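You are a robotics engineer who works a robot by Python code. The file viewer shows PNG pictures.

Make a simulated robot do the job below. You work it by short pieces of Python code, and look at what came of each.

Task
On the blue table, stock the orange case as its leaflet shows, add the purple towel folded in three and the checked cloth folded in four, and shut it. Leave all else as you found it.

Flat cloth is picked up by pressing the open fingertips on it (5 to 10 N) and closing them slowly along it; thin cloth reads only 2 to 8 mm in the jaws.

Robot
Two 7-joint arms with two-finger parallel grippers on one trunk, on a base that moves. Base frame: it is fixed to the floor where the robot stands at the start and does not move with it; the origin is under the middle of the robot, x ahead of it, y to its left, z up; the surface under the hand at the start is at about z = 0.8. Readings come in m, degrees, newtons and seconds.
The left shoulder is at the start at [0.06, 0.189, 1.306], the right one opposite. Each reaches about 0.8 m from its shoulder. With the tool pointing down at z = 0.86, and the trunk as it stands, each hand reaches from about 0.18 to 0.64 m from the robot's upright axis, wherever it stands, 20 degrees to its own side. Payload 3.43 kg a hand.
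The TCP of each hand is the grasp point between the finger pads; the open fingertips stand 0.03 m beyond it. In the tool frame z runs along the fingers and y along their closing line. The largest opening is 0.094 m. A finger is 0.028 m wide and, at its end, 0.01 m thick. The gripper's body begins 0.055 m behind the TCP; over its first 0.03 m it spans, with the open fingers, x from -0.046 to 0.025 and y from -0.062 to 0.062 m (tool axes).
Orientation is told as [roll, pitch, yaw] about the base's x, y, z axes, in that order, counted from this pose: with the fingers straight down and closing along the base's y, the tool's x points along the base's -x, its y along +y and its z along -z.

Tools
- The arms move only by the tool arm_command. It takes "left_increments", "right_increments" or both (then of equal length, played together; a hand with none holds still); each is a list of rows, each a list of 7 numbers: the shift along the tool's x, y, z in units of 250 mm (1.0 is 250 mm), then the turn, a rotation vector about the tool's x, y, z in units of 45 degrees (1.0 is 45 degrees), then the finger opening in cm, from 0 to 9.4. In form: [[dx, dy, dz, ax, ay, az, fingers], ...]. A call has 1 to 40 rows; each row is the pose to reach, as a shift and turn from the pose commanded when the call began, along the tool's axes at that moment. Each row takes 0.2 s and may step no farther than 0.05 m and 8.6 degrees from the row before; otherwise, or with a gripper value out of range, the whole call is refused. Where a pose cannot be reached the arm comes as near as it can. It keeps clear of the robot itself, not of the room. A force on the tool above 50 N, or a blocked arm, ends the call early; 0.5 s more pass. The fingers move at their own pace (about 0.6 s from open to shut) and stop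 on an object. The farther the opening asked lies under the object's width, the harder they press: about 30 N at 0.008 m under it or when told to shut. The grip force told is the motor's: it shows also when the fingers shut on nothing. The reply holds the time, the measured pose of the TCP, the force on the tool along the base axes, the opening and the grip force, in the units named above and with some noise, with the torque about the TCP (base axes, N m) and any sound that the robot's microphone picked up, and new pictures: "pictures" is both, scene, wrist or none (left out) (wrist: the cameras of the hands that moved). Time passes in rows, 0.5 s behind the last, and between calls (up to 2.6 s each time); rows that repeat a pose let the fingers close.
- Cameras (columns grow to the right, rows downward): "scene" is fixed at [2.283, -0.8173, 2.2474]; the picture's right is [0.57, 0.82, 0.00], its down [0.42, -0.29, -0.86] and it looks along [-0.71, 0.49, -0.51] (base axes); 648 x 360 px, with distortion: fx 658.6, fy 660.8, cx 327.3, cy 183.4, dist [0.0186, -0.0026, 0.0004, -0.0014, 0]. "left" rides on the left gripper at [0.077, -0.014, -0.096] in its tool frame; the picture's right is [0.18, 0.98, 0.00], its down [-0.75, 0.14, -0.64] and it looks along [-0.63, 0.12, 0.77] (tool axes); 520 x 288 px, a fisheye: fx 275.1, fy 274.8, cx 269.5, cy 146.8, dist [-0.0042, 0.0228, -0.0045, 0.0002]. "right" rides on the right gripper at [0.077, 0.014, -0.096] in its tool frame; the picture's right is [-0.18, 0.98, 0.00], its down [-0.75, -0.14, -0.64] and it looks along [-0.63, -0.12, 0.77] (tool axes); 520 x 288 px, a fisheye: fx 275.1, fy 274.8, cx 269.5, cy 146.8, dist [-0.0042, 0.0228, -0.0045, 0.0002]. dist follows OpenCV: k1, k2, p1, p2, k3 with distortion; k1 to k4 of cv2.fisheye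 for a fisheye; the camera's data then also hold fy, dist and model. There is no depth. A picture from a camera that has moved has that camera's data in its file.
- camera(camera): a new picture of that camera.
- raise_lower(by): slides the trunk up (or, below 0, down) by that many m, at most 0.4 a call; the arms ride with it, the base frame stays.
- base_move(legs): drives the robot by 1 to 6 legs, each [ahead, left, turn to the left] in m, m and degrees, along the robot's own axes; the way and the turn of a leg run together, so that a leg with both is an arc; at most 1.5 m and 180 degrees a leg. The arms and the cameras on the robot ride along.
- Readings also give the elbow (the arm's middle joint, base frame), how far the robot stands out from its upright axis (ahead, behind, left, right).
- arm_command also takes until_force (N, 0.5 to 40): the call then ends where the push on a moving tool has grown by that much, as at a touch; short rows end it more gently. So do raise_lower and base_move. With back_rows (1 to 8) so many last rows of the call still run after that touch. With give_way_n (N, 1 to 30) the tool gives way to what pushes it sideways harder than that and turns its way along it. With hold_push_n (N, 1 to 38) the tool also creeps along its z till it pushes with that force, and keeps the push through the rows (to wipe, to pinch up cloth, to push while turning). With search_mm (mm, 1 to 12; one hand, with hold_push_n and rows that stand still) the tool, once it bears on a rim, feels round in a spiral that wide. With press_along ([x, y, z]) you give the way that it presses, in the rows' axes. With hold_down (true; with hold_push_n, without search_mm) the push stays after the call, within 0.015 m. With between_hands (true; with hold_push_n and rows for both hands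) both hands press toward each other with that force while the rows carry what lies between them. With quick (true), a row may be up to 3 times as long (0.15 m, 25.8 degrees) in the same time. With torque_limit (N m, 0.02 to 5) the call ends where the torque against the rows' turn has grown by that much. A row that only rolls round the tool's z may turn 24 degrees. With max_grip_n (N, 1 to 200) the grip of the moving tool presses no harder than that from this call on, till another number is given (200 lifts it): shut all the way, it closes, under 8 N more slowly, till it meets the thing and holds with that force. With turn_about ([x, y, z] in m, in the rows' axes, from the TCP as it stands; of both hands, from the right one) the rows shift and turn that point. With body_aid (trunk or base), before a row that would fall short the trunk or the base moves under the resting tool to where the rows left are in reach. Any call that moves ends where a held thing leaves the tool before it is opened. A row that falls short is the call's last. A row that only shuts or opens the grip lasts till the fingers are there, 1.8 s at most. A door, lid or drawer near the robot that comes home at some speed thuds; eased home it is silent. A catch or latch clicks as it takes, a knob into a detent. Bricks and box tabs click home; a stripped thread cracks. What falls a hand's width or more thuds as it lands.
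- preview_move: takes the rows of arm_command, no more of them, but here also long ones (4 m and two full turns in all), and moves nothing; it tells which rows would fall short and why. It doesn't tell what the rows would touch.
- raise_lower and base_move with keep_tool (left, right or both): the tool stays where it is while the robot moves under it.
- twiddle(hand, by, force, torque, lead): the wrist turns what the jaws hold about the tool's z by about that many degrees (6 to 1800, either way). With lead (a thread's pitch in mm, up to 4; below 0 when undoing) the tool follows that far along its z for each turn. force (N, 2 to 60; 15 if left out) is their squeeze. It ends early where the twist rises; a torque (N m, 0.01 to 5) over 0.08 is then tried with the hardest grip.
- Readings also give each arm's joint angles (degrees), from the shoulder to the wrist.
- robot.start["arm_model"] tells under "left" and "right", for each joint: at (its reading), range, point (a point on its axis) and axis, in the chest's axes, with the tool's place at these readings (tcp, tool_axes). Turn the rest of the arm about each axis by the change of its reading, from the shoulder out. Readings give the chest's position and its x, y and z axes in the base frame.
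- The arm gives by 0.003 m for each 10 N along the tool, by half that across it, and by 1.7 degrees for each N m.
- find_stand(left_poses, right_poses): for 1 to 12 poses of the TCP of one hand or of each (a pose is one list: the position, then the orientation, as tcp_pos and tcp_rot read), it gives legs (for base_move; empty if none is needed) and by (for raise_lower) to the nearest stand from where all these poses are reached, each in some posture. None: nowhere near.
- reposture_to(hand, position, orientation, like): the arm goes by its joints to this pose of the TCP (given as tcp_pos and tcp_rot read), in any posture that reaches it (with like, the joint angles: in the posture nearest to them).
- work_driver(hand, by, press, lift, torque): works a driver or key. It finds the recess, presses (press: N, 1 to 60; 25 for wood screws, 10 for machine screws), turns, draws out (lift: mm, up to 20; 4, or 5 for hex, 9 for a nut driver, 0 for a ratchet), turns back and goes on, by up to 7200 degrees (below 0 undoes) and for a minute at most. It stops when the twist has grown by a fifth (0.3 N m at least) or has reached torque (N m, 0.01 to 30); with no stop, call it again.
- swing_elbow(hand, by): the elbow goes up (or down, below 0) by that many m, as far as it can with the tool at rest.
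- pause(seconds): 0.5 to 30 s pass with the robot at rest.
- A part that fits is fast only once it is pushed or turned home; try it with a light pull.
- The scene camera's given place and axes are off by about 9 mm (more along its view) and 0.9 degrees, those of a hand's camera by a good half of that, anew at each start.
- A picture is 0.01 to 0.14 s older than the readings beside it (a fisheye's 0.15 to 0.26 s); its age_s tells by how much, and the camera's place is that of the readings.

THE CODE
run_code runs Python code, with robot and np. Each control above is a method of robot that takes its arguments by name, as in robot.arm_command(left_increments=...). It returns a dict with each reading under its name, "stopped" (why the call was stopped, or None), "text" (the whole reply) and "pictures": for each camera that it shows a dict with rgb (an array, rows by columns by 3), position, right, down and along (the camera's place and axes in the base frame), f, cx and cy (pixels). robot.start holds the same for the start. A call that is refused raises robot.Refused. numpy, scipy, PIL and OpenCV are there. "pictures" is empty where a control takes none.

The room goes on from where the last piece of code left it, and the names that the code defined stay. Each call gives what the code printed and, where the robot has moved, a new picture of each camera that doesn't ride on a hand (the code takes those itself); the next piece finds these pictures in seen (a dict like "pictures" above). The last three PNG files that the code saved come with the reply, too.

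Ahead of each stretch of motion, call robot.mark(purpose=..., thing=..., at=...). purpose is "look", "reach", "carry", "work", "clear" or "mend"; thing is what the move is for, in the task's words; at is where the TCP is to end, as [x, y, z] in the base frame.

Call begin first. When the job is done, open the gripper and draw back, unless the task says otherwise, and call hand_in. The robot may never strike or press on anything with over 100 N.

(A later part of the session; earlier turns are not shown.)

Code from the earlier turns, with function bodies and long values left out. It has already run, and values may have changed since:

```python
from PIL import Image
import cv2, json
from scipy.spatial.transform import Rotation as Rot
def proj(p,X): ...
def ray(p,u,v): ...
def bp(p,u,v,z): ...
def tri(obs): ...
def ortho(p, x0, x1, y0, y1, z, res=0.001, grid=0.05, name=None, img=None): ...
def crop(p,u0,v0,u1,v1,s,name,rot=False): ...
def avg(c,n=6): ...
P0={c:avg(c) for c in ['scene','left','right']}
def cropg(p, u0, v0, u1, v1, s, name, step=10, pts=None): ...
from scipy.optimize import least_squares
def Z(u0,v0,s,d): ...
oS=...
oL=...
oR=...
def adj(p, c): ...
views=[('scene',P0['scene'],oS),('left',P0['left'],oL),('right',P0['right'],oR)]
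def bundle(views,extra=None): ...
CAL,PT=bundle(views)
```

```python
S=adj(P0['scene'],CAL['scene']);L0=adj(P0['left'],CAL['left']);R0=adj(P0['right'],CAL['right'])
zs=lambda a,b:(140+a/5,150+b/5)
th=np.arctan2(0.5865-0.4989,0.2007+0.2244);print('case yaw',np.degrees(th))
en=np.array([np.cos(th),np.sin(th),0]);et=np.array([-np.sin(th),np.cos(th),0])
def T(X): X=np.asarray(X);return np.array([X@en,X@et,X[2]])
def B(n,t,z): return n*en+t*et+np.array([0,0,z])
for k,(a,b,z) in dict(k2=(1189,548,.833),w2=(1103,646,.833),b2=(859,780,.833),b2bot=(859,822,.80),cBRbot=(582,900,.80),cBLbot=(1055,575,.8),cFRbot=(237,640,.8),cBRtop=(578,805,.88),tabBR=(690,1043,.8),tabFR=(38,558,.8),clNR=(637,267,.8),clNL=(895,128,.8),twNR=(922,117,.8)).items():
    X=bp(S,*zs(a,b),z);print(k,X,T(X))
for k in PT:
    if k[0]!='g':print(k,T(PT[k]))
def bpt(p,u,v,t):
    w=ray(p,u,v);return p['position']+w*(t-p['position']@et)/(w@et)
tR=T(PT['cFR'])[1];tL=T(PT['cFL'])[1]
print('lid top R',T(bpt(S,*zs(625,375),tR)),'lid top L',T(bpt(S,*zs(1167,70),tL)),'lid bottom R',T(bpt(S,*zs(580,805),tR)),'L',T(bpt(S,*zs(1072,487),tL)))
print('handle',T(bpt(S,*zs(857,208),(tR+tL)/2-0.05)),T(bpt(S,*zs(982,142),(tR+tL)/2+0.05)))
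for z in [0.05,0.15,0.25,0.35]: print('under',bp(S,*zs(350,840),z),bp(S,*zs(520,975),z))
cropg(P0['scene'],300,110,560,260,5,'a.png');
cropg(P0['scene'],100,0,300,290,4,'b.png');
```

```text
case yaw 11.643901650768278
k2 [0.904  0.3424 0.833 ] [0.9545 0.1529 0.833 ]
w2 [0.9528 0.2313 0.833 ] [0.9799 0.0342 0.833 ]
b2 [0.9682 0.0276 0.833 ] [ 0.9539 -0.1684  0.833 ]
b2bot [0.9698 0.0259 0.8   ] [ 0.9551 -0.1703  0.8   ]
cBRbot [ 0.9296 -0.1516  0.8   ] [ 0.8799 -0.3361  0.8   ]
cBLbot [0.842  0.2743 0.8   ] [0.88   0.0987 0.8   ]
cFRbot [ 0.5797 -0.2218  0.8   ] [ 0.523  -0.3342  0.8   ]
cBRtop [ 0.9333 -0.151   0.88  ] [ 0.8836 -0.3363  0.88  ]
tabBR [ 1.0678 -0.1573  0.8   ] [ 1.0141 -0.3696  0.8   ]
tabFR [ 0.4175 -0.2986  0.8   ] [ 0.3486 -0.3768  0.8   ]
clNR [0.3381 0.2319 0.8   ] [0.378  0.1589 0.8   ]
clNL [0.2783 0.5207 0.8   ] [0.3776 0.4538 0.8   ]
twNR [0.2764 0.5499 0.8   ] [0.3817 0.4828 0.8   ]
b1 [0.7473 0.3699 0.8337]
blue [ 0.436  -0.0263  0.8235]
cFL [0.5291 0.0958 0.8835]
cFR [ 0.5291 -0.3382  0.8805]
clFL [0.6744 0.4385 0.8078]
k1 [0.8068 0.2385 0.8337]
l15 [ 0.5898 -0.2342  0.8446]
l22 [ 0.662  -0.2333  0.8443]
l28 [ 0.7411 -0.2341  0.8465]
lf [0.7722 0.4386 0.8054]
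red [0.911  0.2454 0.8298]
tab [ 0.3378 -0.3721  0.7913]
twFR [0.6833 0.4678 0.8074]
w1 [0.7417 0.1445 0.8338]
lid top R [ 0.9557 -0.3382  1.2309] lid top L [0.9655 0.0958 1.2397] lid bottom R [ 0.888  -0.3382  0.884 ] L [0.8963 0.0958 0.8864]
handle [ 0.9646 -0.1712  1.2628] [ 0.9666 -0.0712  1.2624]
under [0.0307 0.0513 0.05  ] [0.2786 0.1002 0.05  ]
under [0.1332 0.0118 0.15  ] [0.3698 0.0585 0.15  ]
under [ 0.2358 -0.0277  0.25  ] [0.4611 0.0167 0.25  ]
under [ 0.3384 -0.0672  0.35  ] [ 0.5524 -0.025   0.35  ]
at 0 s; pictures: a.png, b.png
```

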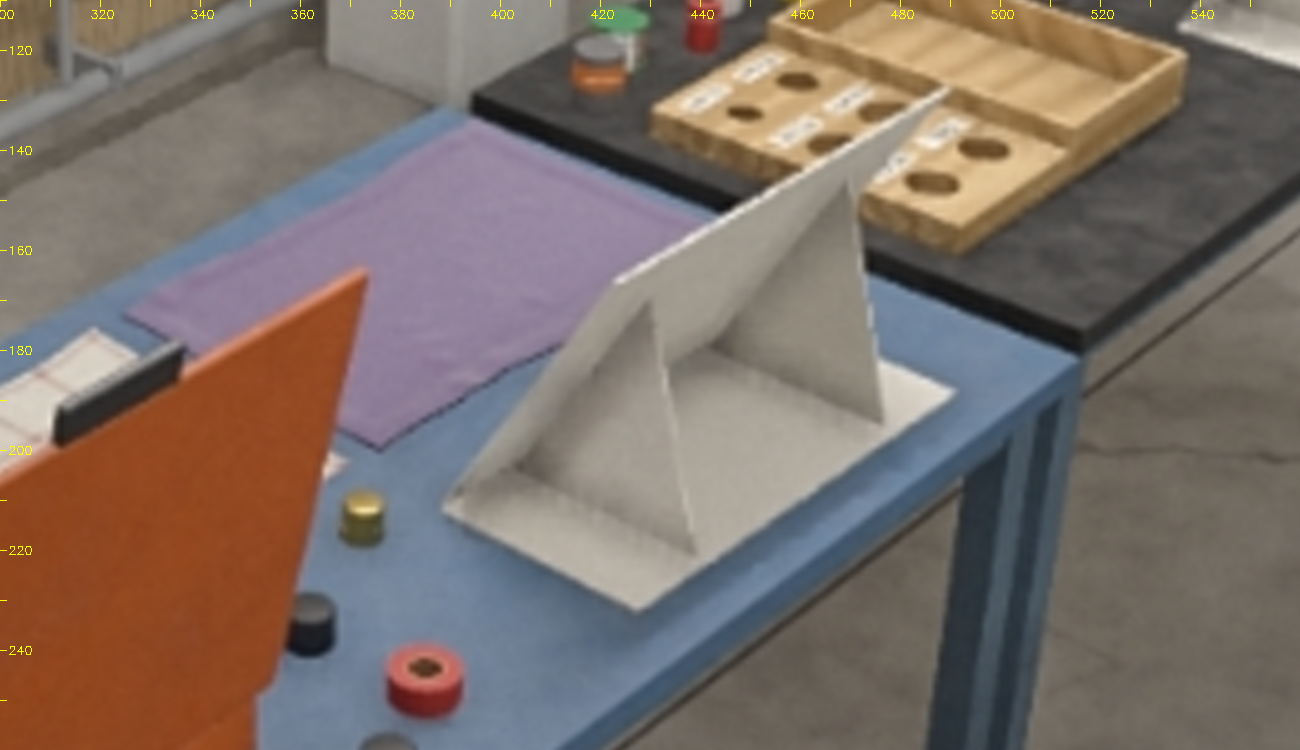

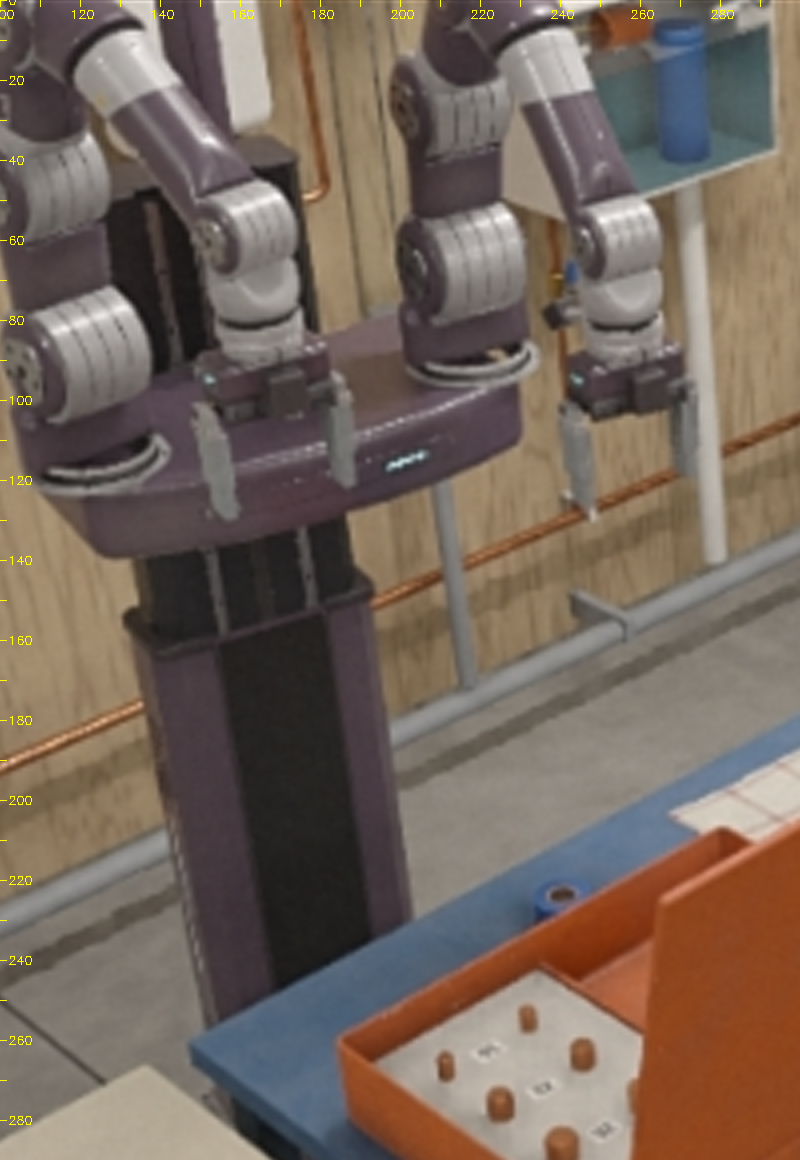

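```python
zb=lambda a,b:(100+a/4,b/4)
def sym(p,r,l):
    # symmetric pair about y=0
    def f(x): return np.r_[proj(p,[x[0],-x[1]-0.002,x[2]])[0]-r,proj(p,[x[0],x[1]-0.002,x[2]])[0]-l]
    s=least_squares(f,[0,0.1,1]);return s.x,s.fun
print('col top',sym(S,zb(165,655),zb(375,590)))
print('black strip',sym(S,zb(218,650),zb(320,620)))
def bpy(p,u,v,y):
    w=ray(p,u,v);return p['position']+w*(y-p['position'][1])/w[1]
print('col front mid',bpy(S,*zb(270,633),0),'led',bpy(S,*zb(405,462),0),'chest bottom',bpy(S,*zb(395,492),0))
print('chest sides',sym(S,zb(105,555),zb(522,440)))
for nm,(n,t) in dict(b2=(0.955,-0.17),w2=(0.98,0.034),k2=(0.9545,0.153),red=(0.911,0.245),peg=(0.82,-0.28)).items():
    for h in ['left','right']:
        for pit in [0,-20]:
            r=robot.find_stand(**{h+'_poses':[list(B(n,t,0.84))+[0,pit,11.6]]})
            print(nm,h,pit,r['text'] if isinstance(r,dict) else r)
```

```text
col top (array([-0.0659,  0.1161,  0.9079]), array([-0.0764, -0.256 ,  0.0798,  0.2669]))
black strip (array([-0.0802,  0.0565,  0.8859]), array([ 0.0242,  0.0806, -0.0248, -0.0822]))
col front mid [-0.0835  0.      0.8861] led [ 0.3272 -0.      1.2459] chest bottom [0.297  0.     1.2048]
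chest sides (array([0.125 , 0.2106, 1.132 ]), array([ 0.0083,  0.0301, -0.0091, -0.0327]))
b2 left 0 legs: None
by: None
b2 left -20 legs: [[0.375, 0.0, 0.0]]
by: -0.2
b2 right 0 legs: [[0.375, 0.075, 0.0], [0.0, 0.0, 15.0]]
by: -0.2
b2 right -20 legs: [[0.375, 0.075, 0.0], [0.0, 0.0, 15.0]]
by: -0.1
w2 left 0 legs: [[0.375, 0.0, 0.0]]
by: -0.2
w2 left -20 legs: [[0.375, 0.0, 0.0]]
by: -0.2
w2 right 0 legs: [[0.3, 0.3, 0.0], [0.0, 0.0, 30.0]]
by: -0.2
w2 right -20 legs: [[0.3, 0.3, 0.0], [0.0, 0.0, 30.0]]
by: -0.1
k2 left 0 legs: [[0.375, 0.0, 0.0]]
by: -0.2
k2 left -20 legs: [[0.375, 0.0, 0.0]]
by: -0.1
k2 right 0 legs: [[0.3, 0.3, 0.0], [0.0, 0.0, 30.0]]
by: -0.2
k2 right -20 legs: [[0.3, 0.3, 0.0], [0.0, 0.0, 15.0]]
by: -0.2
red left 0 legs: [[0.375, 0.0, 0.0]]
by: -0.2
red left -20 legs: [[0.3, 0.075, 0.0]]
by: -0.1
red right 0 legs: [[0.3, 0.45, 0.0], [0.0, 0.0, 15.0]]
by: -0.2
red right -20 legs: [[0.3, 0.375, 0.0]]
by: -0.2
peg left 0 legs: [[0.15, -0.075, 0.0], [0.0, 0.0, -60.0]]
by: -0.2
peg left -20 legs: [[0.15, -0.075, 0.0], [0.0, 0.0, -60.0]]
by: -0.2
peg right 0 legs: [[0.375, 0.0, 0.0]]
by: -0.1
peg right -20 legs: [[0.3, 0.0, 0.0]]
by: -0.1
at 0 s; pictures: scene
```

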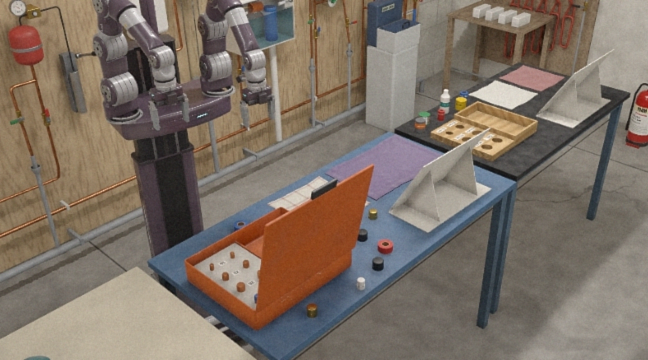

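```python
from scipy.spatial.transform import Slerp
D0=np.diag([-1.,1,-1]);TH=np.degrees(th)
def rpy2R(r): return Rot.from_euler('xyz',r,degrees=True).as_matrix()@D0
def R2rpy(R): return Rot.from_matrix(R@D0).as_euler('xyz',degrees=True)
def RT(yaw=0,tilt=0,side=0,spin=0):
    # yaw relative to table; tilt>0: fingers point forward; side>0: fingers point to the left; spin about the tool axis (as yaw)
    return (Rot.from_euler('z',TH+yaw,degrees=True)*Rot.from_euler('y',-tilt,degrees=True)*Rot.from_euler('x',side,degrees=True)*Rot.from_euler('z',spin,degrees=True)).as_matrix()@D0
ST={'r':robot.start};CMD={};GR={'left':9.4,'right':9.4}
def meas(h,r=None):
    r=r or ST['r'];return np.array(r[h+'_tcp_pos'],float),rpy2R(r[h+'_tcp_rot'])
def sync(r,hs=('left','right')):
    ST['r']=r
    for h in hs: CMD[h]=meas(h,r)
sync(robot.start)
def show(r,hs=('left','right')):
    print('t',r['t'],'stopped',r['stopped'],'base',r['robot x, y, heading'],'chest z',r['chest position'][2])
    for h in hs:
        print(' ',h,'T',T(r[h+'_tcp_pos']),'rot',r[h+'_tcp_rot'],'F',r[h+'_contact_force'],'M',r[h+'_torque'],'w',r[h+'_grip_width'],'gf',r[h+'_grasp_force'],'q',r[h+'_joint angles'])
    ex=[l for l in r['text'].split('\n') if not any(l.startswith(k) for k in ['t:','left_','right_','trunk travel','robot x','stands out','chest '])]
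    if ex: print('  ',ex)
def dense(h,wps,smooth=0.03):
    # wps: list of (pos,R or None,grip or None); returns finely sampled path with rounded corners
    p,R=CMD[h];g=GR[h];Ps=[p];Rs=[R];Gs=[g]
    for w in wps:
        Ps.append(np.array(w[0],float) if w[0] is not None else Ps[-1])
        Rs.append(w[1] if len(w)>1 and w[1] is not None else Rs[-1])
        Gs.append(w[2] if len(w)>2 and w[2] is not None else Gs[-1])
    Ps=np.array(Ps);Q=Rot.from_matrix(np.array(Rs))
    seg=[max(np.linalg.norm(Ps[i+1]-Ps[i]),np.degrees((Q[i+1]*Q[i].inv()).magnitude())*0.05/8.6,1e-4) for i in range(len(Ps)-1)]
    s=np.r_[0,np.cumsum(seg)];n=max(int(s[-1]/0.001),20)
    ss=np.linspace(0,s[-1],n)
    X=np.stack([np.interp(ss,s,Ps[:,k]) for k in range(3)],1);q=Slerp(s,Q)(np.clip(ss,0,s[-1])).as_quat()
    for i in range(1,n):
        if q[i]@q[i-1]<0:q[i]*=-1
    G=np.interp(ss,s,Gs)
    if smooth and len(wps)>1:
        k=int(smooth/(s[-1]/n));X2=X.copy();q2=q.copy()
        for i in range(n):
            m=min(k,i,n-1-i);X2[i]=X[i-m:i+m+1].mean(0);q2[i]=q[i-m:i+m+1].mean(0)
        X,q=X2,q2
    return X,Rot.from_quat(q),G,s[-1]
def prof(n,ease=2):
    v=np.array([min(1,(i+1)/(ease+1),(n-i)/(ease+1)) for i in range(n)]);return np.cumsum(v)/v.sum()
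def torows(h,poses,gs):
    p0,R0=CMD[h]
    return [[float(x) for x in np.r_[R0.T@(p-p0)/0.25,np.degrees(Rot.from_matrix(R0.T@R).as_rotvec())/45,np.clip(g,0,9.4)]] for (p,R),g in zip(poses,gs)]
def plan(left=None,right=None,step=0.043,smooth=0.03,hold=0,ease=2,n=None):
    ds={h:dense(h,w,smooth) for h,w in (('left',left),('right',right)) if w}
    Lm=max(d[3] for d in ds.values())
    if n is None:
        n=1
        while np.diff(np.r_[0,prof(n,ease)]).max()*Lm>step:n+=1
    u=prof(n,ease);out={}
    for h,(X,Q,G,l) in ds.items():
        idx=np.round(u*(len(X)-1)).astype(int);idx=np.r_[idx,[idx[-1]]*hold].astype(int)
        out[h]=([(X[i],Q[int(i)].as_matrix()) for i in idx],[G[i] for i in idx])
    return out
LOG=[]
def run(pl,quiet=False,**kw):
    n=len(next(iter(pl.values()))[0])
    for a in range(0,n,40):
        args={h+'_increments':torows(h,ps[a:a+40],gs[a:a+40]) for h,(ps,gs) in pl.items()}
        r=robot.arm_command(**args,**kw);ST['r']=r;LOG.append(r)
        for h,(ps,gs) in pl.items():
            e=min(a+40,n)-1;GR[h]=gs[e]
            m=meas(h,r)
            if r['stopped'] or any(k in kw for k in ('hold_push_n','give_way_n','search_mm')) or np.linalg.norm(m[0]-ps[e][0])>0.004: CMD[h]=m
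            else: CMD[h]=ps[e]
        if r['stopped']:break
    if not quiet: show(r,list(pl))
    return r
def prev(pl):
    n=len(next(iter(pl.values()))[0]);idx=np.unique(np.linspace(0,n-1,min(n,40)).astype(int))
    r=robot.preview_move(**{h+'_increments':torows(h,[ps[i] for i in idx],[gs[i] for i in idx]) for h,(ps,gs) in pl.items()})
    print(n,'rows:',r['text']);return r
za=lambda a,b:(300+a/5,110+b/5)
print('leaflet top R',T(bpt(S,*za(617,283),0.4386)))
for k,(a,b) in dict(twNL=(475,120),tabFL=(448,108),tabBL=(1082,357),lfBR=(638,611),lfBL=(957,393)).items(): print(k,T(bp(S,*za(a,b),0.8)))
Rv=RT(0,24);camv=B(0.55,0.53,1.17);pv=camv-Rv@np.array([0.077,-0.014,-0.096]);print(T(pv))
pl=plan(left=[(pv,Rv)],right=[(B(0.40,-0.04,1.02),RT(0,0)),(B(0.425,-0.026,0.93),RT(0,0),8.0)])
prev(pl);
```

```text
leaflet top R [0.9155 0.4386 1.0654]
twNL [0.373  0.9764 0.8   ]
tabFL [0.3386 0.9781 0.8   ]
tabBL [1.0127 0.9885 0.8   ]
lfBR [0.9582 0.4393 0.8   ]
lfBL [0.9671 0.8675 0.8   ]
[0.6594 0.544  1.1136]
14 rows: left hand would fall short: row 13, 14 (row 13: joint 6 at its end (1 is at the shoulder); short by 0.01 m and 0.0 degrees; no clear posture reaches the last pose from here; it does with the base 0.1 m ahead and 0.0 to the left; it does with the tool turned by [23.0, -17.0, 9.0] degrees about the base axes; with body_aid the robot looks for a place from which the rows are in reach)
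at 0 s; pictures: scene
```

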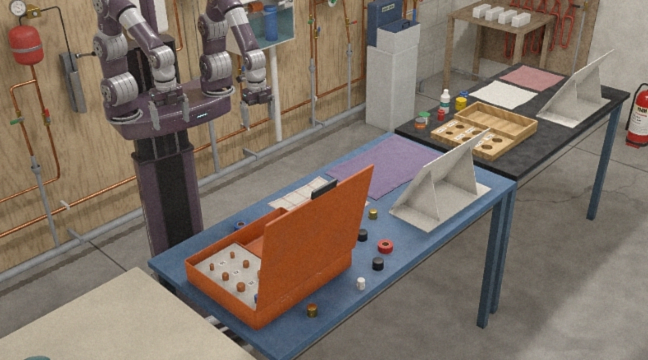

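```python
AM=robot.start['arm_model']
def fk(h,q):
    m=AM[h];R=np.eye(3);t=np.zeros(3);pts=[]
    for i in range(7):
        p=np.array(m['point'][i]);a=np.array(m['axis'][i]);a=a/np.linalg.norm(a)
        pts.append(R@p+t)
        Ri=Rot.from_rotvec(a*np.radians(q[i]-m['at'][i])).as_matrix()
        t=t+R@(p-Ri@p);R=R@Ri
    return R@np.array(m['tcp'])+t,R@np.array(m['tool_axes']).T,np.array(pts)
def chest(n0=None,t0=None,hd=0,z=None):
    if n0 is None:
        r=ST['r'];return np.array(r['chest position']),np.array(r['chest axes']).T
    return B(n0,t0,z),Rot.from_euler('z',TH+hd,degrees=True).as_matrix()
def ik(h,p,R,ch=None,q0=None,w=0.002):
    c,C=ch or chest();pl_=C.T@(p-c);Rl=C.T@R
    rg=np.array(AM[h]['range']);q0=np.clip(np.array(q0 if q0 is not None else ST['r'][h+'_joint angles'],float),rg[:,0]+1.1,rg[:,1]-1.1)
    def f(q):
        a,b,_=fk(h,q);return np.r_[(a-pl_)*1000,Rot.from_matrix(b@Rl.T).as_rotvec()*200,(q-q0)*w]
    s=least_squares(f,q0,bounds=(rg[:,0]+1,rg[:,1]-1))
    pts=fk(h,s.x)[2]@C.T+c
    return s.x,np.linalg.norm(s.fun[:6]),pts
Rv=RT(14,24);camv=B(0.53,0.47,1.17);pv=camv-Rv@np.array([0.077,-0.014,-0.096]);print(T(pv),ik('left',pv,Rv)[:2])
pl=plan(left=[(pv,Rv)],right=[(B(0.40,-0.04,1.02),RT(0,0)),(B(0.425,-0.026,0.93),RT(0,0),8.0)])
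prev(pl);
def campose(h,p,R):
    r=robot.start;p0,R0_=meas(h,r);c=P0[h];q=dict(c)
    q['position']=p+R@R0_.T@(c['position']-p0)
    for k in ['right','down','along']:q[k]=R@R0_.T@c[k]
    return q
cp=campose('left',pv,Rv)
print(proj(cp,[B(.772,.44,.805),B(.772,.87,.805),B(.915,.44,1.065),B(.915,.87,1.065)]))
for n0 in [0.30,0.33,0.36]:
  for z in [1.2,1.15,1.1]:
    ch=chest(n0,0.0,0,z)
    print(n0,z,[round(ik(h,B(n,t,zz),RT(0,0),ch)[1],1) for h,n,t,zz in [('left',.911,.245,.835),('left',.9545,.153,.84),('right',.955,-.17,.84),('left',.825,-.19,.88),('left',.742,-.28,.885),('right',.825,-.28,.88)]])
```

```text
[0.6328 0.51   1.1136] (array([ 46.5327,  64.9095,   1.2307,  53.8593,  13.5557,  38.1932, -29.9482]), np.float64(0.0002696718341710462))
13 rows: every row is in reach
[[204.9225 -15.6246]
 [415.2792  78.8219]
 [145.9336 178.391 ]
 [380.7307 221.7794]]
0.3 1.2 [np.float64(0.0), np.float64(20.6), np.float64(20.5), np.float64(21.0), np.float64(23.6), np.float64(0.0)]
0.3 1.15 [np.float64(0.0), np.float64(18.9), np.float64(18.8), np.float64(22.3), np.float64(25.1), np.float64(0.0)]
0.3 1.1 [np.float64(1.0), np.float64(21.1), np.float64(21.1), np.float64(27.0), np.float64(29.8), np.float64(0.0)]
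0.33 1.2 [np.float64(0.0), np.float64(3.8), np.float64(3.7), np.float64(8.8), np.float64(13.7), np.float64(0.0)]
0.33 1.15 [np.float64(0.0), np.float64(3.6), np.float64(3.5), np.float64(11.1), np.float64(15.9), np.float64(0.0)]
0.33 1.1 [np.float64(0.0), np.float64(6.9), np.float64(6.8), np.float64(16.5), np.float64(21.3), np.float64(0.0)]
0.36 1.2 [np.float64(0.0), np.float64(0.0), np.float64(0.0), np.float64(0.0), np.float64(4.7), np.float64(0.0)]
0.36 1.15 [np.float64(0.0), np.float64(0.0), np.float64(0.0), np.float64(0.7), np.float64(7.6), np.float64(0.0)]
0.36 1.1 [np.float64(0.0), np.float64(0.0), np.float64(0.0), np.float64(6.8), np.float64(13.6), np.float64(0.0)]
at 0 s; pictures: scene
```

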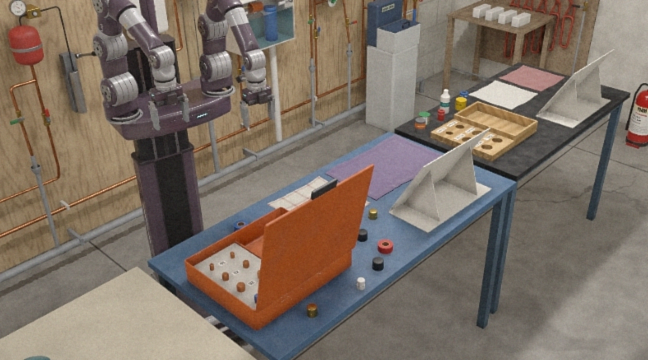

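```python
Rv=RT(5,22);camv=B(0.52,0.47,1.18);pv=camv-Rv@np.array([0.077,-0.014,-0.096]);print(T(pv),ik('left',pv,Rv)[:2])
cp=campose('left',pv,Rv)
print(proj(cp,[B(.772,.44,.805),B(.772,.87,.805),B(.915,.44,1.065),B(.915,.87,1.065)]))
pl=plan(left=[(pv,Rv)],right=[(B(0.40,-0.04,1.02),RT(0,0)),(B(0.428,-0.026,0.93),RT(0,0),8.0)])
r=prev(pl)
if 'every row' in r['text']:
    robot.mark(purpose='reach',thing='blue tape (left hand reads the leaflet meanwhile)',at=list(B(0.428,-0.026,0.93)))
    run(pl)
    V={}
    V['L1']=avg('left');V['R1']=avg('right')
    crop(V['L1'],150,0,470,230,5,'a.png',True)
    cropg(V['R1'],0,0,520,288,3,'b.png')
```

```text
[0.6257 0.4933 1.1198] (array([ 46.4096,  62.6771,   1.9109,  55.6008,  16.2471,  41.6351, -40.2202]), np.float64(0.0002621320982503453))
[[227.0295   4.2493]
 [441.2913  75.0636]
 [186.912  193.0194]
 [419.402  221.3684]]
13 rows: every row is in reach
t 4.1 stopped None base [-0.0034, -0.0022, 0.1] chest z 1.306
  left T [0.6242 0.4932 1.1201] rot [-0.2, -21.9, 16.6] F [0.0, 0.0, 0.1] M [0.0, 0.02, -0.01] w 0.0941 gf 0.0 q [46.5, 59.6, 6.0, 55.0, 16.6, 41.3, -40.8]
  right T [ 0.4272 -0.0253  0.9306] rot [0.1, -0.1, 11.7] F [0.0, 0.0, 0.0] M [0.0, 0.0, 0.0] w 0.079 gf 0.0 q [-34.5, 62.4, 17.4, 77.9, 0.2, 22.0, 22.6]
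   ["left joints allow a turn about the tool's z of: [130.0, -210.0]", "right joints allow a turn about the tool's z of: [150.0, -190.0]"]
at 4 s; pictures: scene, a.png, b.png
```

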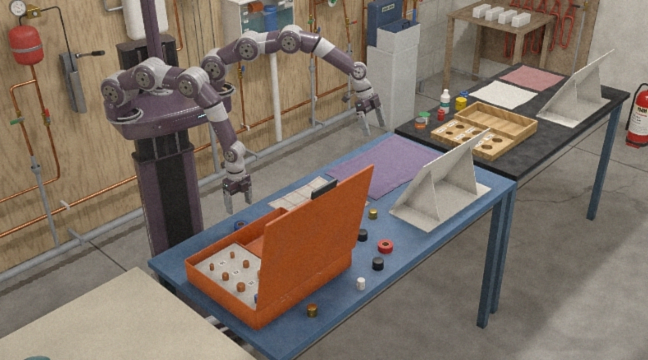

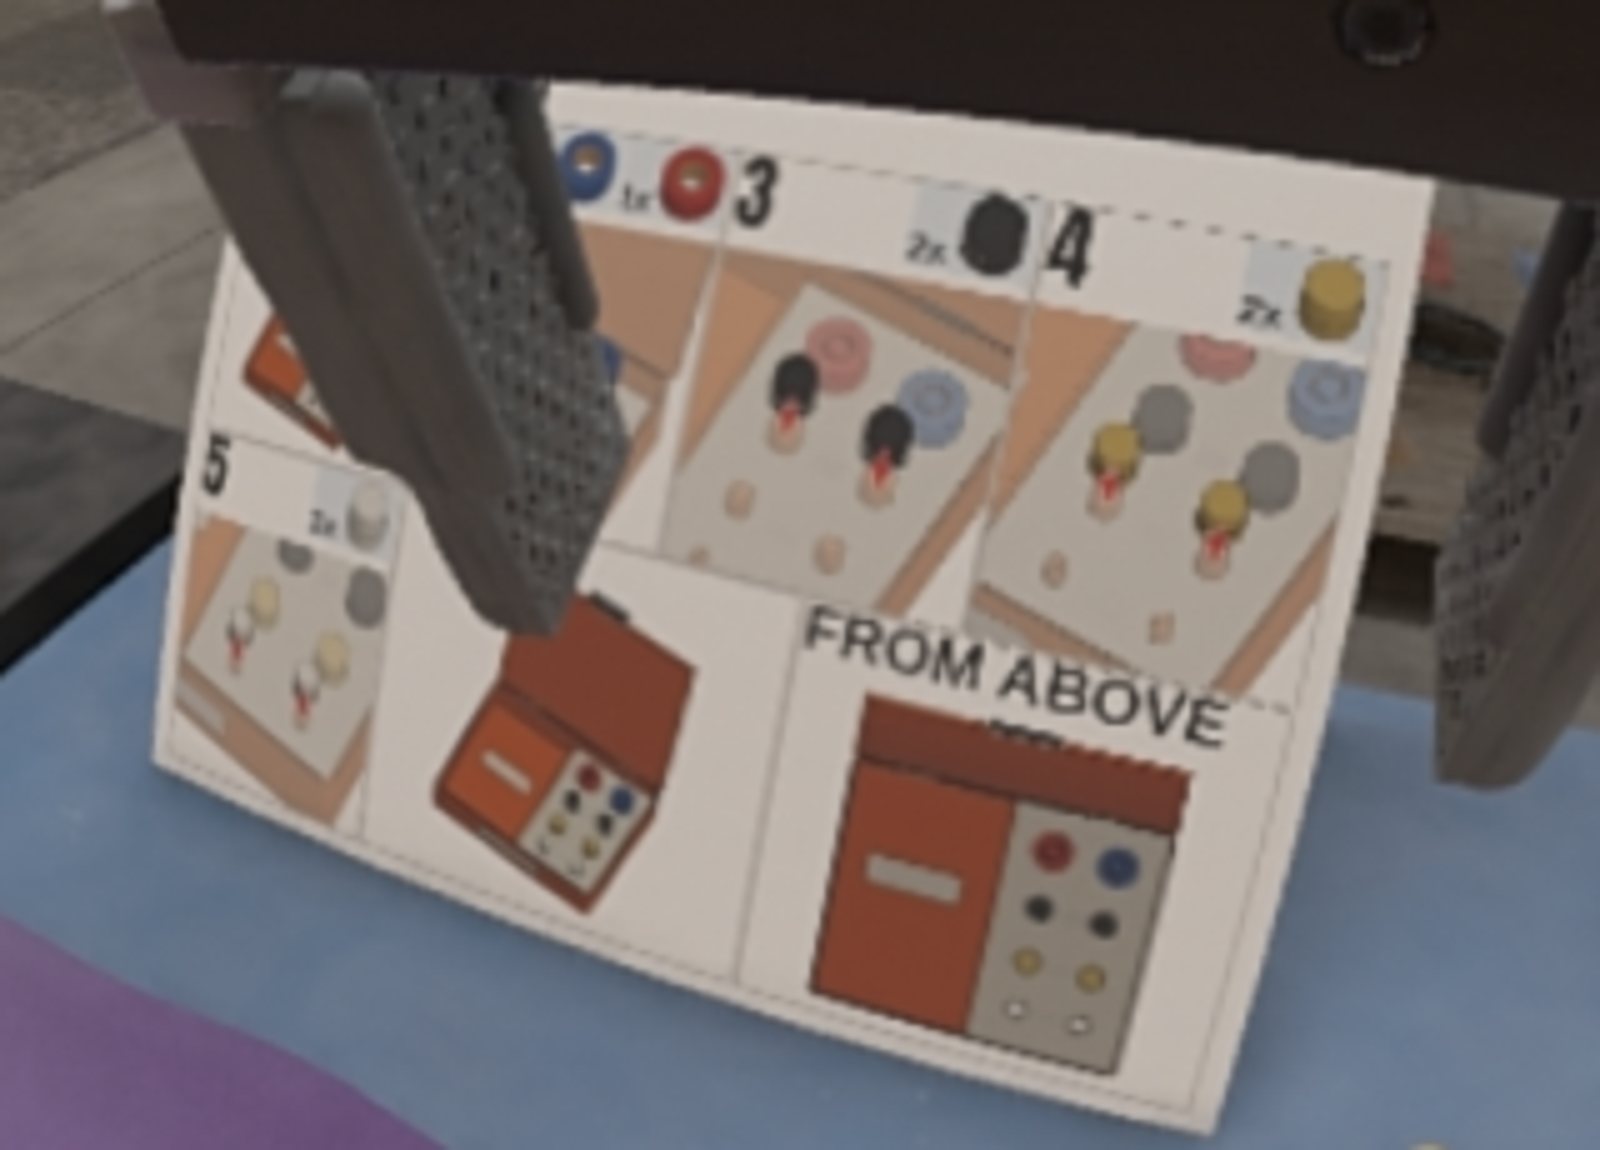

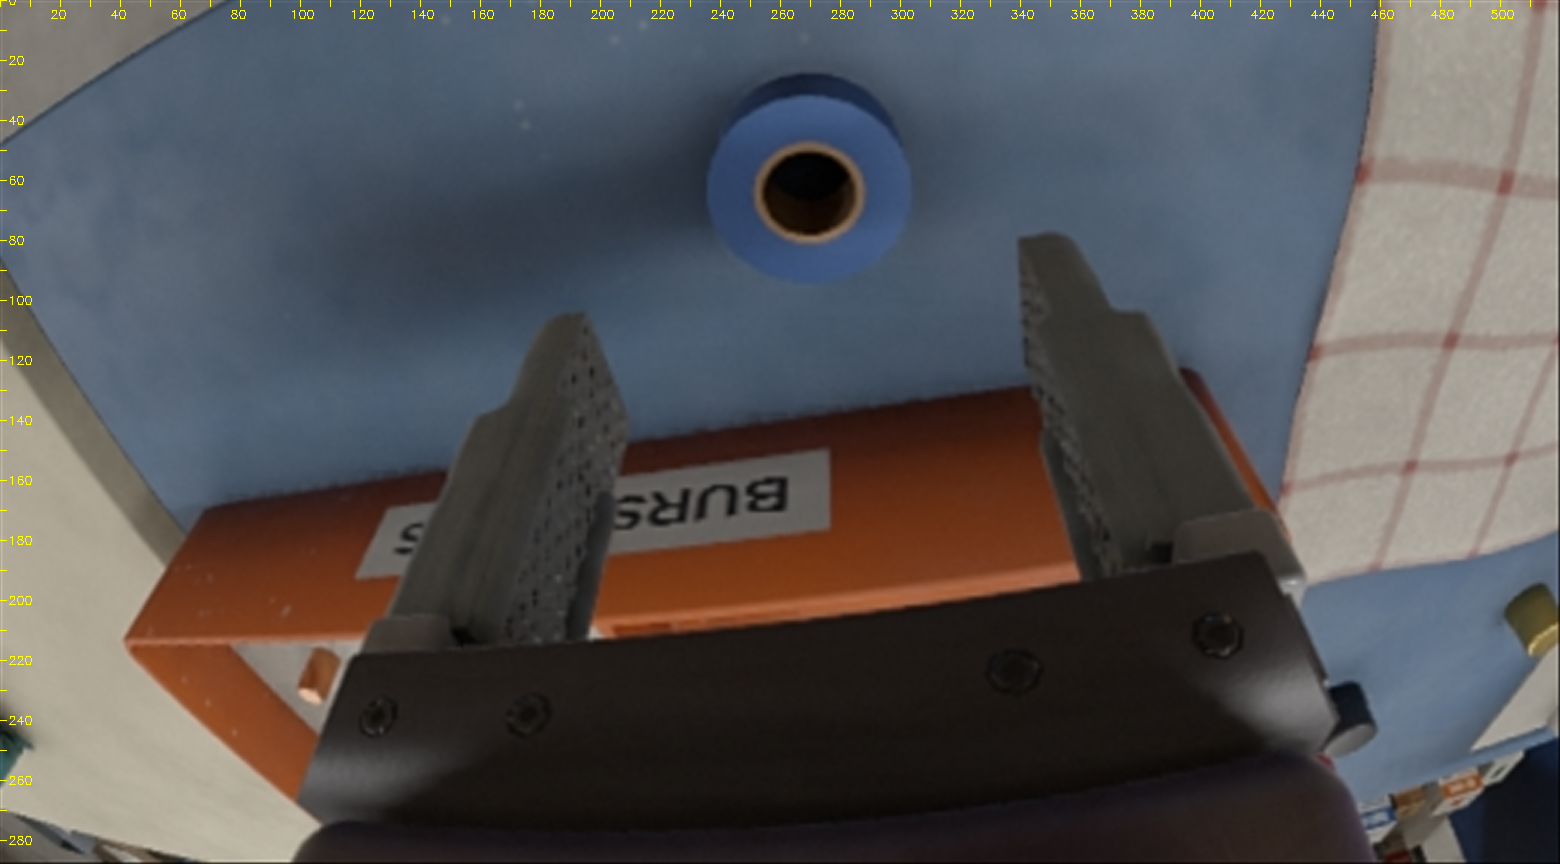

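```python
def snap(h,n=6):
    rs=[robot.camera(camera=h) for _ in range(n)]
    ps=[r['pictures'][h] for r in rs]
    p=dict(ps[-1]);p['rgb']=np.clip(np.mean([q['rgb'].astype(float) for q in ps],0)+.5,0,255).astype(np.uint8)
    for k in ['position','right','down','along']: p[k]=np.mean([q[k] for q in ps],0)
    p['hand']=h
    return p
print(robot.camera(camera='right').keys())
MOUNT={'left':dict(position=np.array([0.077,-0.014,-0.096])),'right':dict(position=np.array([0.077,0.014,-0.096]))}
for h in MOUNT:
    p0,R0_=meas(h,robot.start);c=robot.start['pictures'].get(h,P0[h])
    m=dict(P0[h]);m['position']=R0_.T@(P0[h]['position']-p0)
    for k in ['right','down','along']: m[k]=R0_.T@P0[h][k]
    MOUNT[h]=m;print(h,[m[k] for k in ['position','right','down','along']])
def toolpt(h,u,v,z=0.03,cal=None):
    m=adj(MOUNT[h],CAL[h] if cal is None else cal);return bp(m,u,v,z)
for cal in [np.zeros(6),CAL['right']]:
    print(toolpt('right',1018/3,238/3,cal=cal),toolpt('right',584/3,312/3,cal=cal))
    q=adj(V['R1'],cal)
    print(tri([(q,809/3,192/3),(adj(P0['right'],cal),*oR['blue']),(adj(P0['left'],CAL['left']),*oL['blue'])]))
    print([T(bp(q,a/3,b/3,0.823)) for a,b in [(809,192),(707,190),(912,190),(809,95),(809,284),(762,192),(857,192)]])
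cropg(V['R1'],150,10,380,160,6,'a.png');cropg(V['L1'],140,50,400,170,6,'b.png');
```

```text
dict_keys(['stopped', 'text', 'taken', 'pictures'])
left [array([ 0.0764, -0.0141, -0.0964]), array([0.1841, 0.983 , 0.0017]), array([-0.7529,  0.1422, -0.6426]), array([-0.6318,  0.1169,  0.7663])]
right [array([ 0.0765,  0.0147, -0.0964]), array([-0.1836,  0.983 ,  0.0005]), array([-0.7536, -0.1404, -0.6423]), array([-0.6313, -0.1182,  0.7665])]
[0.0104 0.0389 0.03  ] [ 0.0099 -0.0393  0.03  ]
(array([0.4307, 0.0624, 0.8243]), [array([ 0.6, -0. ]), array([-0. ,  0.8]), array([-0. , -0.9])])
[array([ 0.4349, -0.0263,  0.823 ]), array([ 0.429 , -0.0527,  0.823 ]), array([0.4389, 0.0007, 0.823 ]), array([ 0.4083, -0.0214,  0.823 ]), array([ 0.4626, -0.0315,  0.823 ]), array([ 0.4325, -0.0385,  0.823 ]), array([ 0.4371, -0.0138,  0.823 ])]
[0.0095 0.0381 0.03  ] [ 0.009  -0.0405  0.03  ]
(array([0.4325, 0.0619, 0.8232]), [array([ 0.8, -0.1]), array([-0.1,  0.2]), array([-0.2, -0.1])])
[array([ 0.4361, -0.0273,  0.823 ]), array([ 0.4302, -0.0537,  0.823 ]), array([ 0.4402, -0.0002,  0.823 ]), array([ 0.4095, -0.0223,  0.823 ]), array([ 0.464 , -0.0325,  0.823 ]), array([ 0.4338, -0.0395,  0.823 ]), array([ 0.4384, -0.0147,  0.823 ])]
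at 4 s; pictures: a.png, b.png
```

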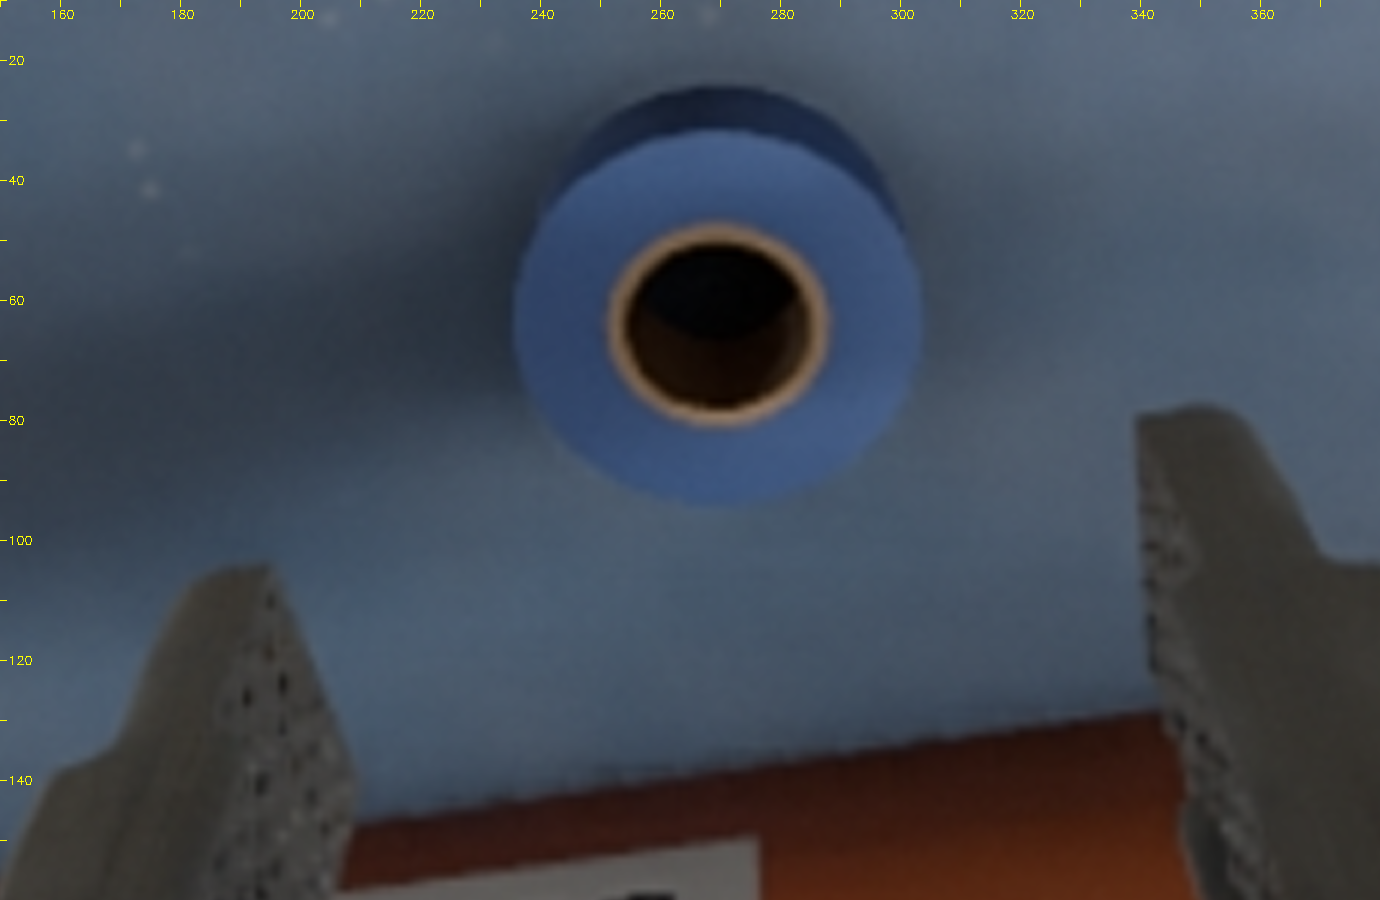

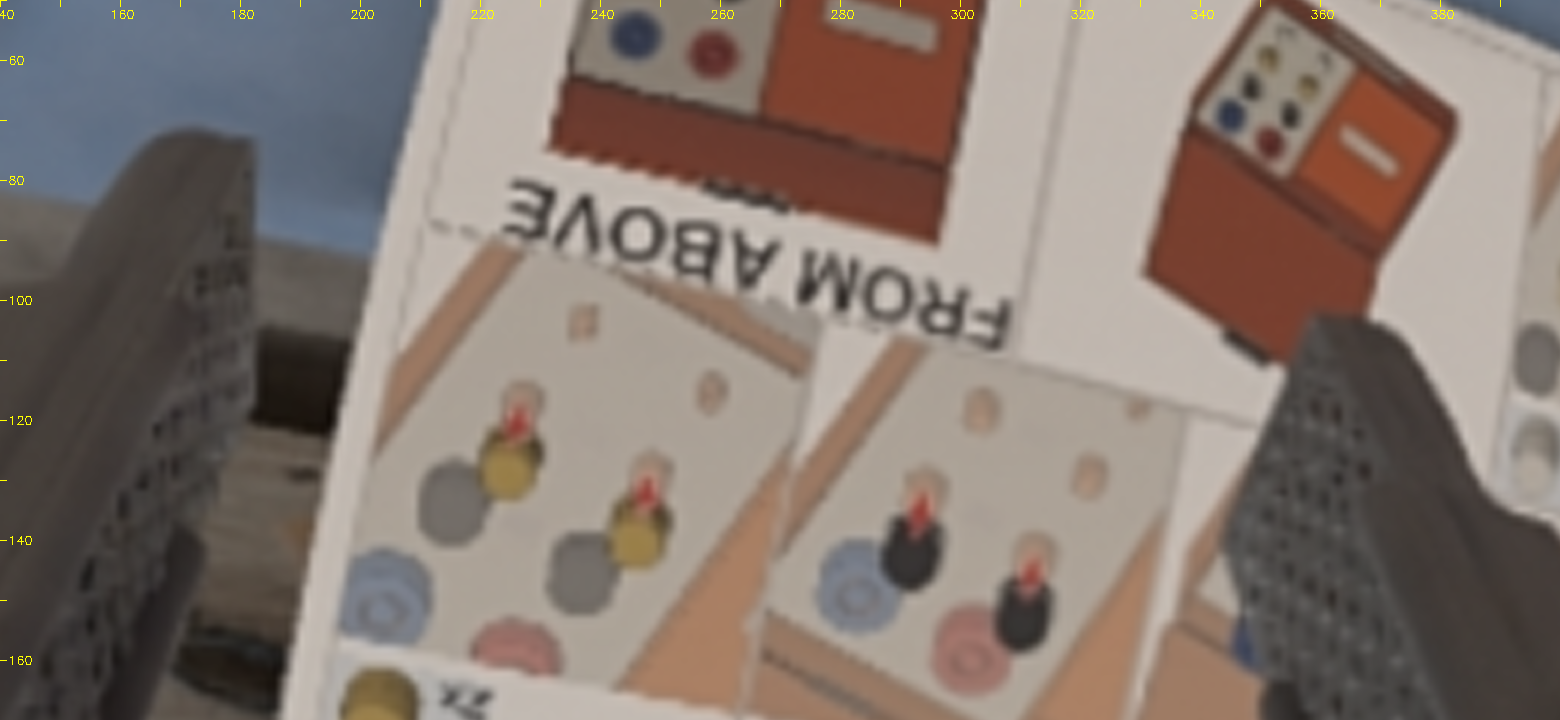

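```python
r=robot.camera(camera='scene');print(r['text'][:200])
print('chest edge',[np.round(bp(S,*zb(a,b),1.132),3)[:2] for a,b in [(105,555),(180,553),(260,535),(340,512),(420,485),(490,460),(522,440)]])
q=adj(V['R1'],CAL['right'])
for z in [0.795,0.80,0.805]:
    X=T(bp(q,150+720/6,10+86/6,z));print(z,np.hypot(X[0]-0.4361,X[1]+0.0273))
print(T(CMD['right'][0]),T(CMD['left'][0]),GR)
```

```text
taken
chest edge [array([ 0.125, -0.212]), array([ 0.16 , -0.156]), array([ 0.168, -0.082]), array([ 0.167, -0.003]), array([0.158, 0.083]), array([0.147, 0.162]), array([0.125, 0.209])]
0.795 0.025549367793174065
0.8 0.026870532300321666
0.805 0.028191741441309474
[ 0.428 -0.026  0.93 ] [0.6257 0.4933 1.1198] {'left': np.float64(9.4), 'right': np.float64(8.0)}
at 4 s; pictures: none, as the robot has not moved
```

```python
def grip(h,w,force=None,rows=1,**kw):
    pl={h:([CMD[h]]*rows,[w]*rows)}
    if force is not None: kw['max_grip_n']=force
    return run(pl,**kw)
def RB(yaw=0,tilt=0,side=0,spin=0): return RT(yaw-TH,tilt,side,spin)
pg=B(0.4358,-0.0268,0.838)
robot.mark(purpose='reach',thing='blue tape',at=list(pg))
pl=plan(right=[(B(0.4358,-0.0268,0.89),RT(0,0),7.5),(pg,RT(0,0),7.5)],left=[(np.array([0.50,0.40,1.11]),RB(5,15),8.5)],step=0.04)
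r=prev(pl);run(pl)
grip('right',0,force=25)
V['R2']=snap('right');cropg(V['R2'],120,20,420,220,4,'a.png');
```

```text
8 rows: every row is in reach
t 6.5 stopped None base [-0.0034, -0.0022, 0.1] chest z 1.3059
  left T [0.569  0.2901 1.1107] rot [0.1, -14.9, 4.9] F [0.1, -0.1, 0.0] M [0.01, 0.02, 0.0] w 0.085 gf 0.0 q [27.9, 34.5, 20.0, 87.2, 13.5, 25.0, -34.5]
  right T [ 0.4346 -0.0265  0.8391] rot [0.0, 0.0, 11.7] F [0.2, 0.1, 0.0] M [-0.02, 0.01, 0.01] w 0.0759 gf 0.0 q [-34.0, 80.5, 15.0, 62.3, 0.0, 22.0, 22.3]
   ["left joints allow a turn about the tool's z of: [140.0, -210.0]", "right joints allow a turn about the tool's z of: [150.0, -190.0]"]
t 7.9 stopped None base [-0.0034, -0.0022, 0.1] chest z 1.3059
  right T [ 0.4346 -0.0268  0.8395] rot [0.2, 0.0, 11.6] F [-0.1, 0.1, -0.2] M [0.02, 0.06, -0.01] w 0.0484 gf 21.0 q [-33.9, 80.4, 15.1, 62.5, 0.4, 21.9, 21.9]
   ["right joints allow a turn about the tool's z of: [150.0, -190.0]"]
at 8 s; pictures: scene, a.png
```

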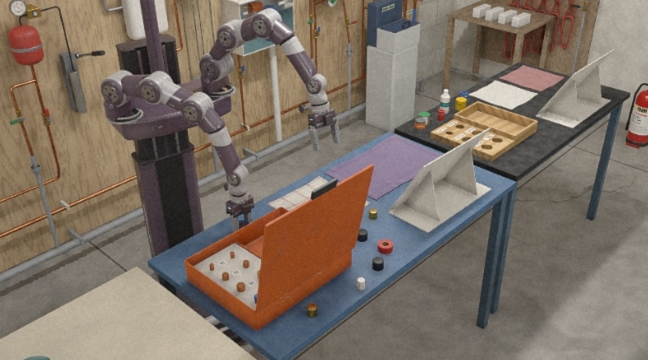

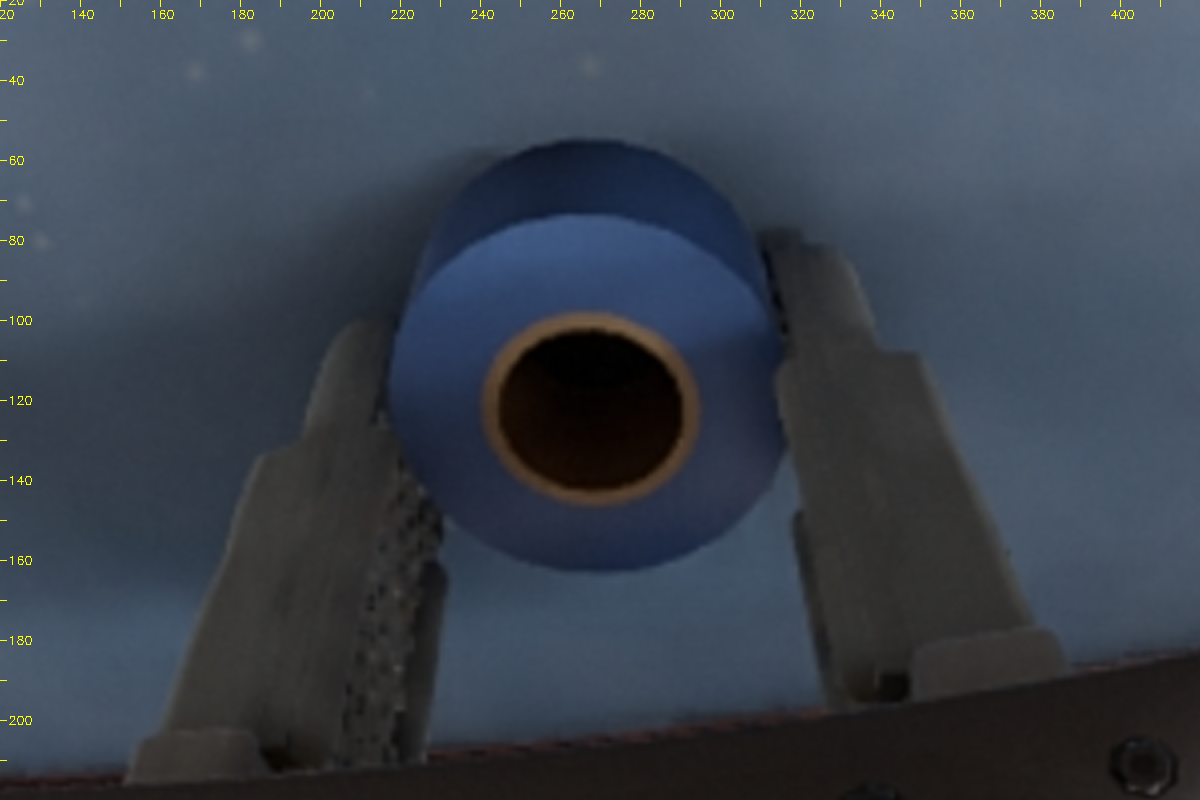

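```python
from scipy.ndimage import map_coordinates, gaussian_filter
def circ(c,r,a,ax=None):
    a=np.asarray(a)
    if ax is None: e1,e2=np.array([1.,0,0]),np.array([0,1.,0])
    else:
        e1=np.array([1.,0,0])-ax*ax[0];e1/=np.linalg.norm(e1);e2=np.cross(ax,e1)
    return np.asarray(c)+r*(np.cos(a)[:,None]*e1+np.sin(a)[:,None]*e2)
def edges(p,c,r,a0=0,a1=360,w=3,n=48,ax=None,minc=2.0):
    a=np.radians(np.linspace(a0,a1,n));uv=proj(p,circ(c,r,a,ax));uo=proj(p,circ(c,r,a+1e-3,ax))
    d=uo-uv;d/=np.linalg.norm(d,axis=1)[:,None];d=np.stack([d[:,1],-d[:,0]],1)
    s=np.arange(-w,w+.01,0.1);im=gaussian_filter(p['rgb'].astype(float),(0.5,0.5,0));out=[]
    for u,dd in zip(uv,d):
        pts=u+s[:,None]*dd
        v=np.stack([map_coordinates(im[...,k],[pts[:,1],pts[:,0]],order=3,mode='nearest') for k in range(3)],1) if False else np.stack([map_coordinates(im[...,k],[pts[:,1],pts[:,0]],order=1,mode='nearest') for k in range(3)],1)
        g=np.linalg.norm(gaussian_filter(np.gradient(v,axis=0),(4,0)),axis=1)*10
        i=g.argmax()
        if 2<i<len(s)-3 and g[i]>minc: out.append(pts[i])
    return np.array(out)
def fitcirc(p,E,z,r=None,c0=None):
    X=np.array([bp(p,u,v,z) for u,v in E])[:,:2]
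    c0=X.mean(0) if c0 is None else np.asarray(c0)[:2]
    f=lambda x:(np.linalg.norm(X-x[:2],axis=1)-(r or x[2]))*1000
    s=least_squares(f,np.r_[c0,r or np.linalg.norm(X-c0,axis=1).mean()],loss='cauchy',f_scale=0.2)
    return np.r_[s.x[:2],z],(r or s.x[2]),np.median(np.abs(s.fun))
CAL0=dict(CAL)
for nm,(u,v) in dict(R1=(809/3,192/3),R2=(120+591/4,20+408/4)).items():
    q=V[nm]
    for z in [0.820,0.824,0.828,0.832]:
        c=bp(q,u,v,z);sc=(q['position'][2]-z)/(q['position'][2]-0.824)
        res=[]
        for r0 in [0.0122*sc,0.027*sc]:
            E=edges(q,c,r0,w=2 if r0<0.02 else 4);cc,rr,e=fitcirc(q,E,z);res.append((T(cc)[:2],round(rr*2,4),round(e,2),len(E)))
        print(nm,z,res)
print(toolpt('right',120+758/4,20+230/4,cal=np.zeros(6)),toolpt('right',120+392/4,20+321/4,cal=np.zeros(6)))
```

```text
R1 0.82 [(array([ 0.4366, -0.0267]), np.float64(0.0249), np.float64(0.09), 48), (array([ 0.4366, -0.0267]), np.float64(0.0553), np.float64(0.14), 48)]
R1 0.824 [(array([ 0.435 , -0.0264]), np.float64(0.0244), np.float64(0.09), 48), (array([ 0.4349, -0.0264]), np.float64(0.0543), np.float64(0.14), 48)]
R1 0.828 [(array([ 0.4333, -0.0261]), np.float64(0.0239), np.float64(0.09), 48), (array([ 0.4333, -0.0261]), np.float64(0.0532), np.float64(0.14), 48)]
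R1 0.832 [(array([ 0.4316, -0.0258]), np.float64(0.0234), np.float64(0.09), 48), (array([ 0.4316, -0.0258]), np.float64(0.0521), np.float64(0.14), 48)]
R2 0.82 [(array([ 0.4383, -0.0277]), np.float64(0.025), np.float64(0.19), 24), (array([ 0.4383, -0.0284]), np.float64(0.0555), np.float64(0.35), 39)]
R2 0.824 [(array([ 0.436 , -0.0275]), np.float64(0.0234), np.float64(0.18), 24), (array([ 0.4355, -0.0279]), np.float64(0.0536), np.float64(0.34), 39)]
R2 0.828 [(array([ 0.4332, -0.027 ]), np.float64(0.0226), np.float64(0.17), 24), (array([ 0.4328, -0.0273]), np.float64(0.0517), np.float64(0.33), 39)]
R2 0.832 [(array([ 0.4304, -0.0264]), np.float64(0.0217), np.float64(0.17), 24), (array([ 0.43  , -0.0267]), np.float64(0.0497), np.float64(0.34), 39)]
[0.0138 0.0236 0.03  ] [ 0.0094 -0.0259  0.03  ]
at 8 s; pictures: none, as the robot has not moved
```

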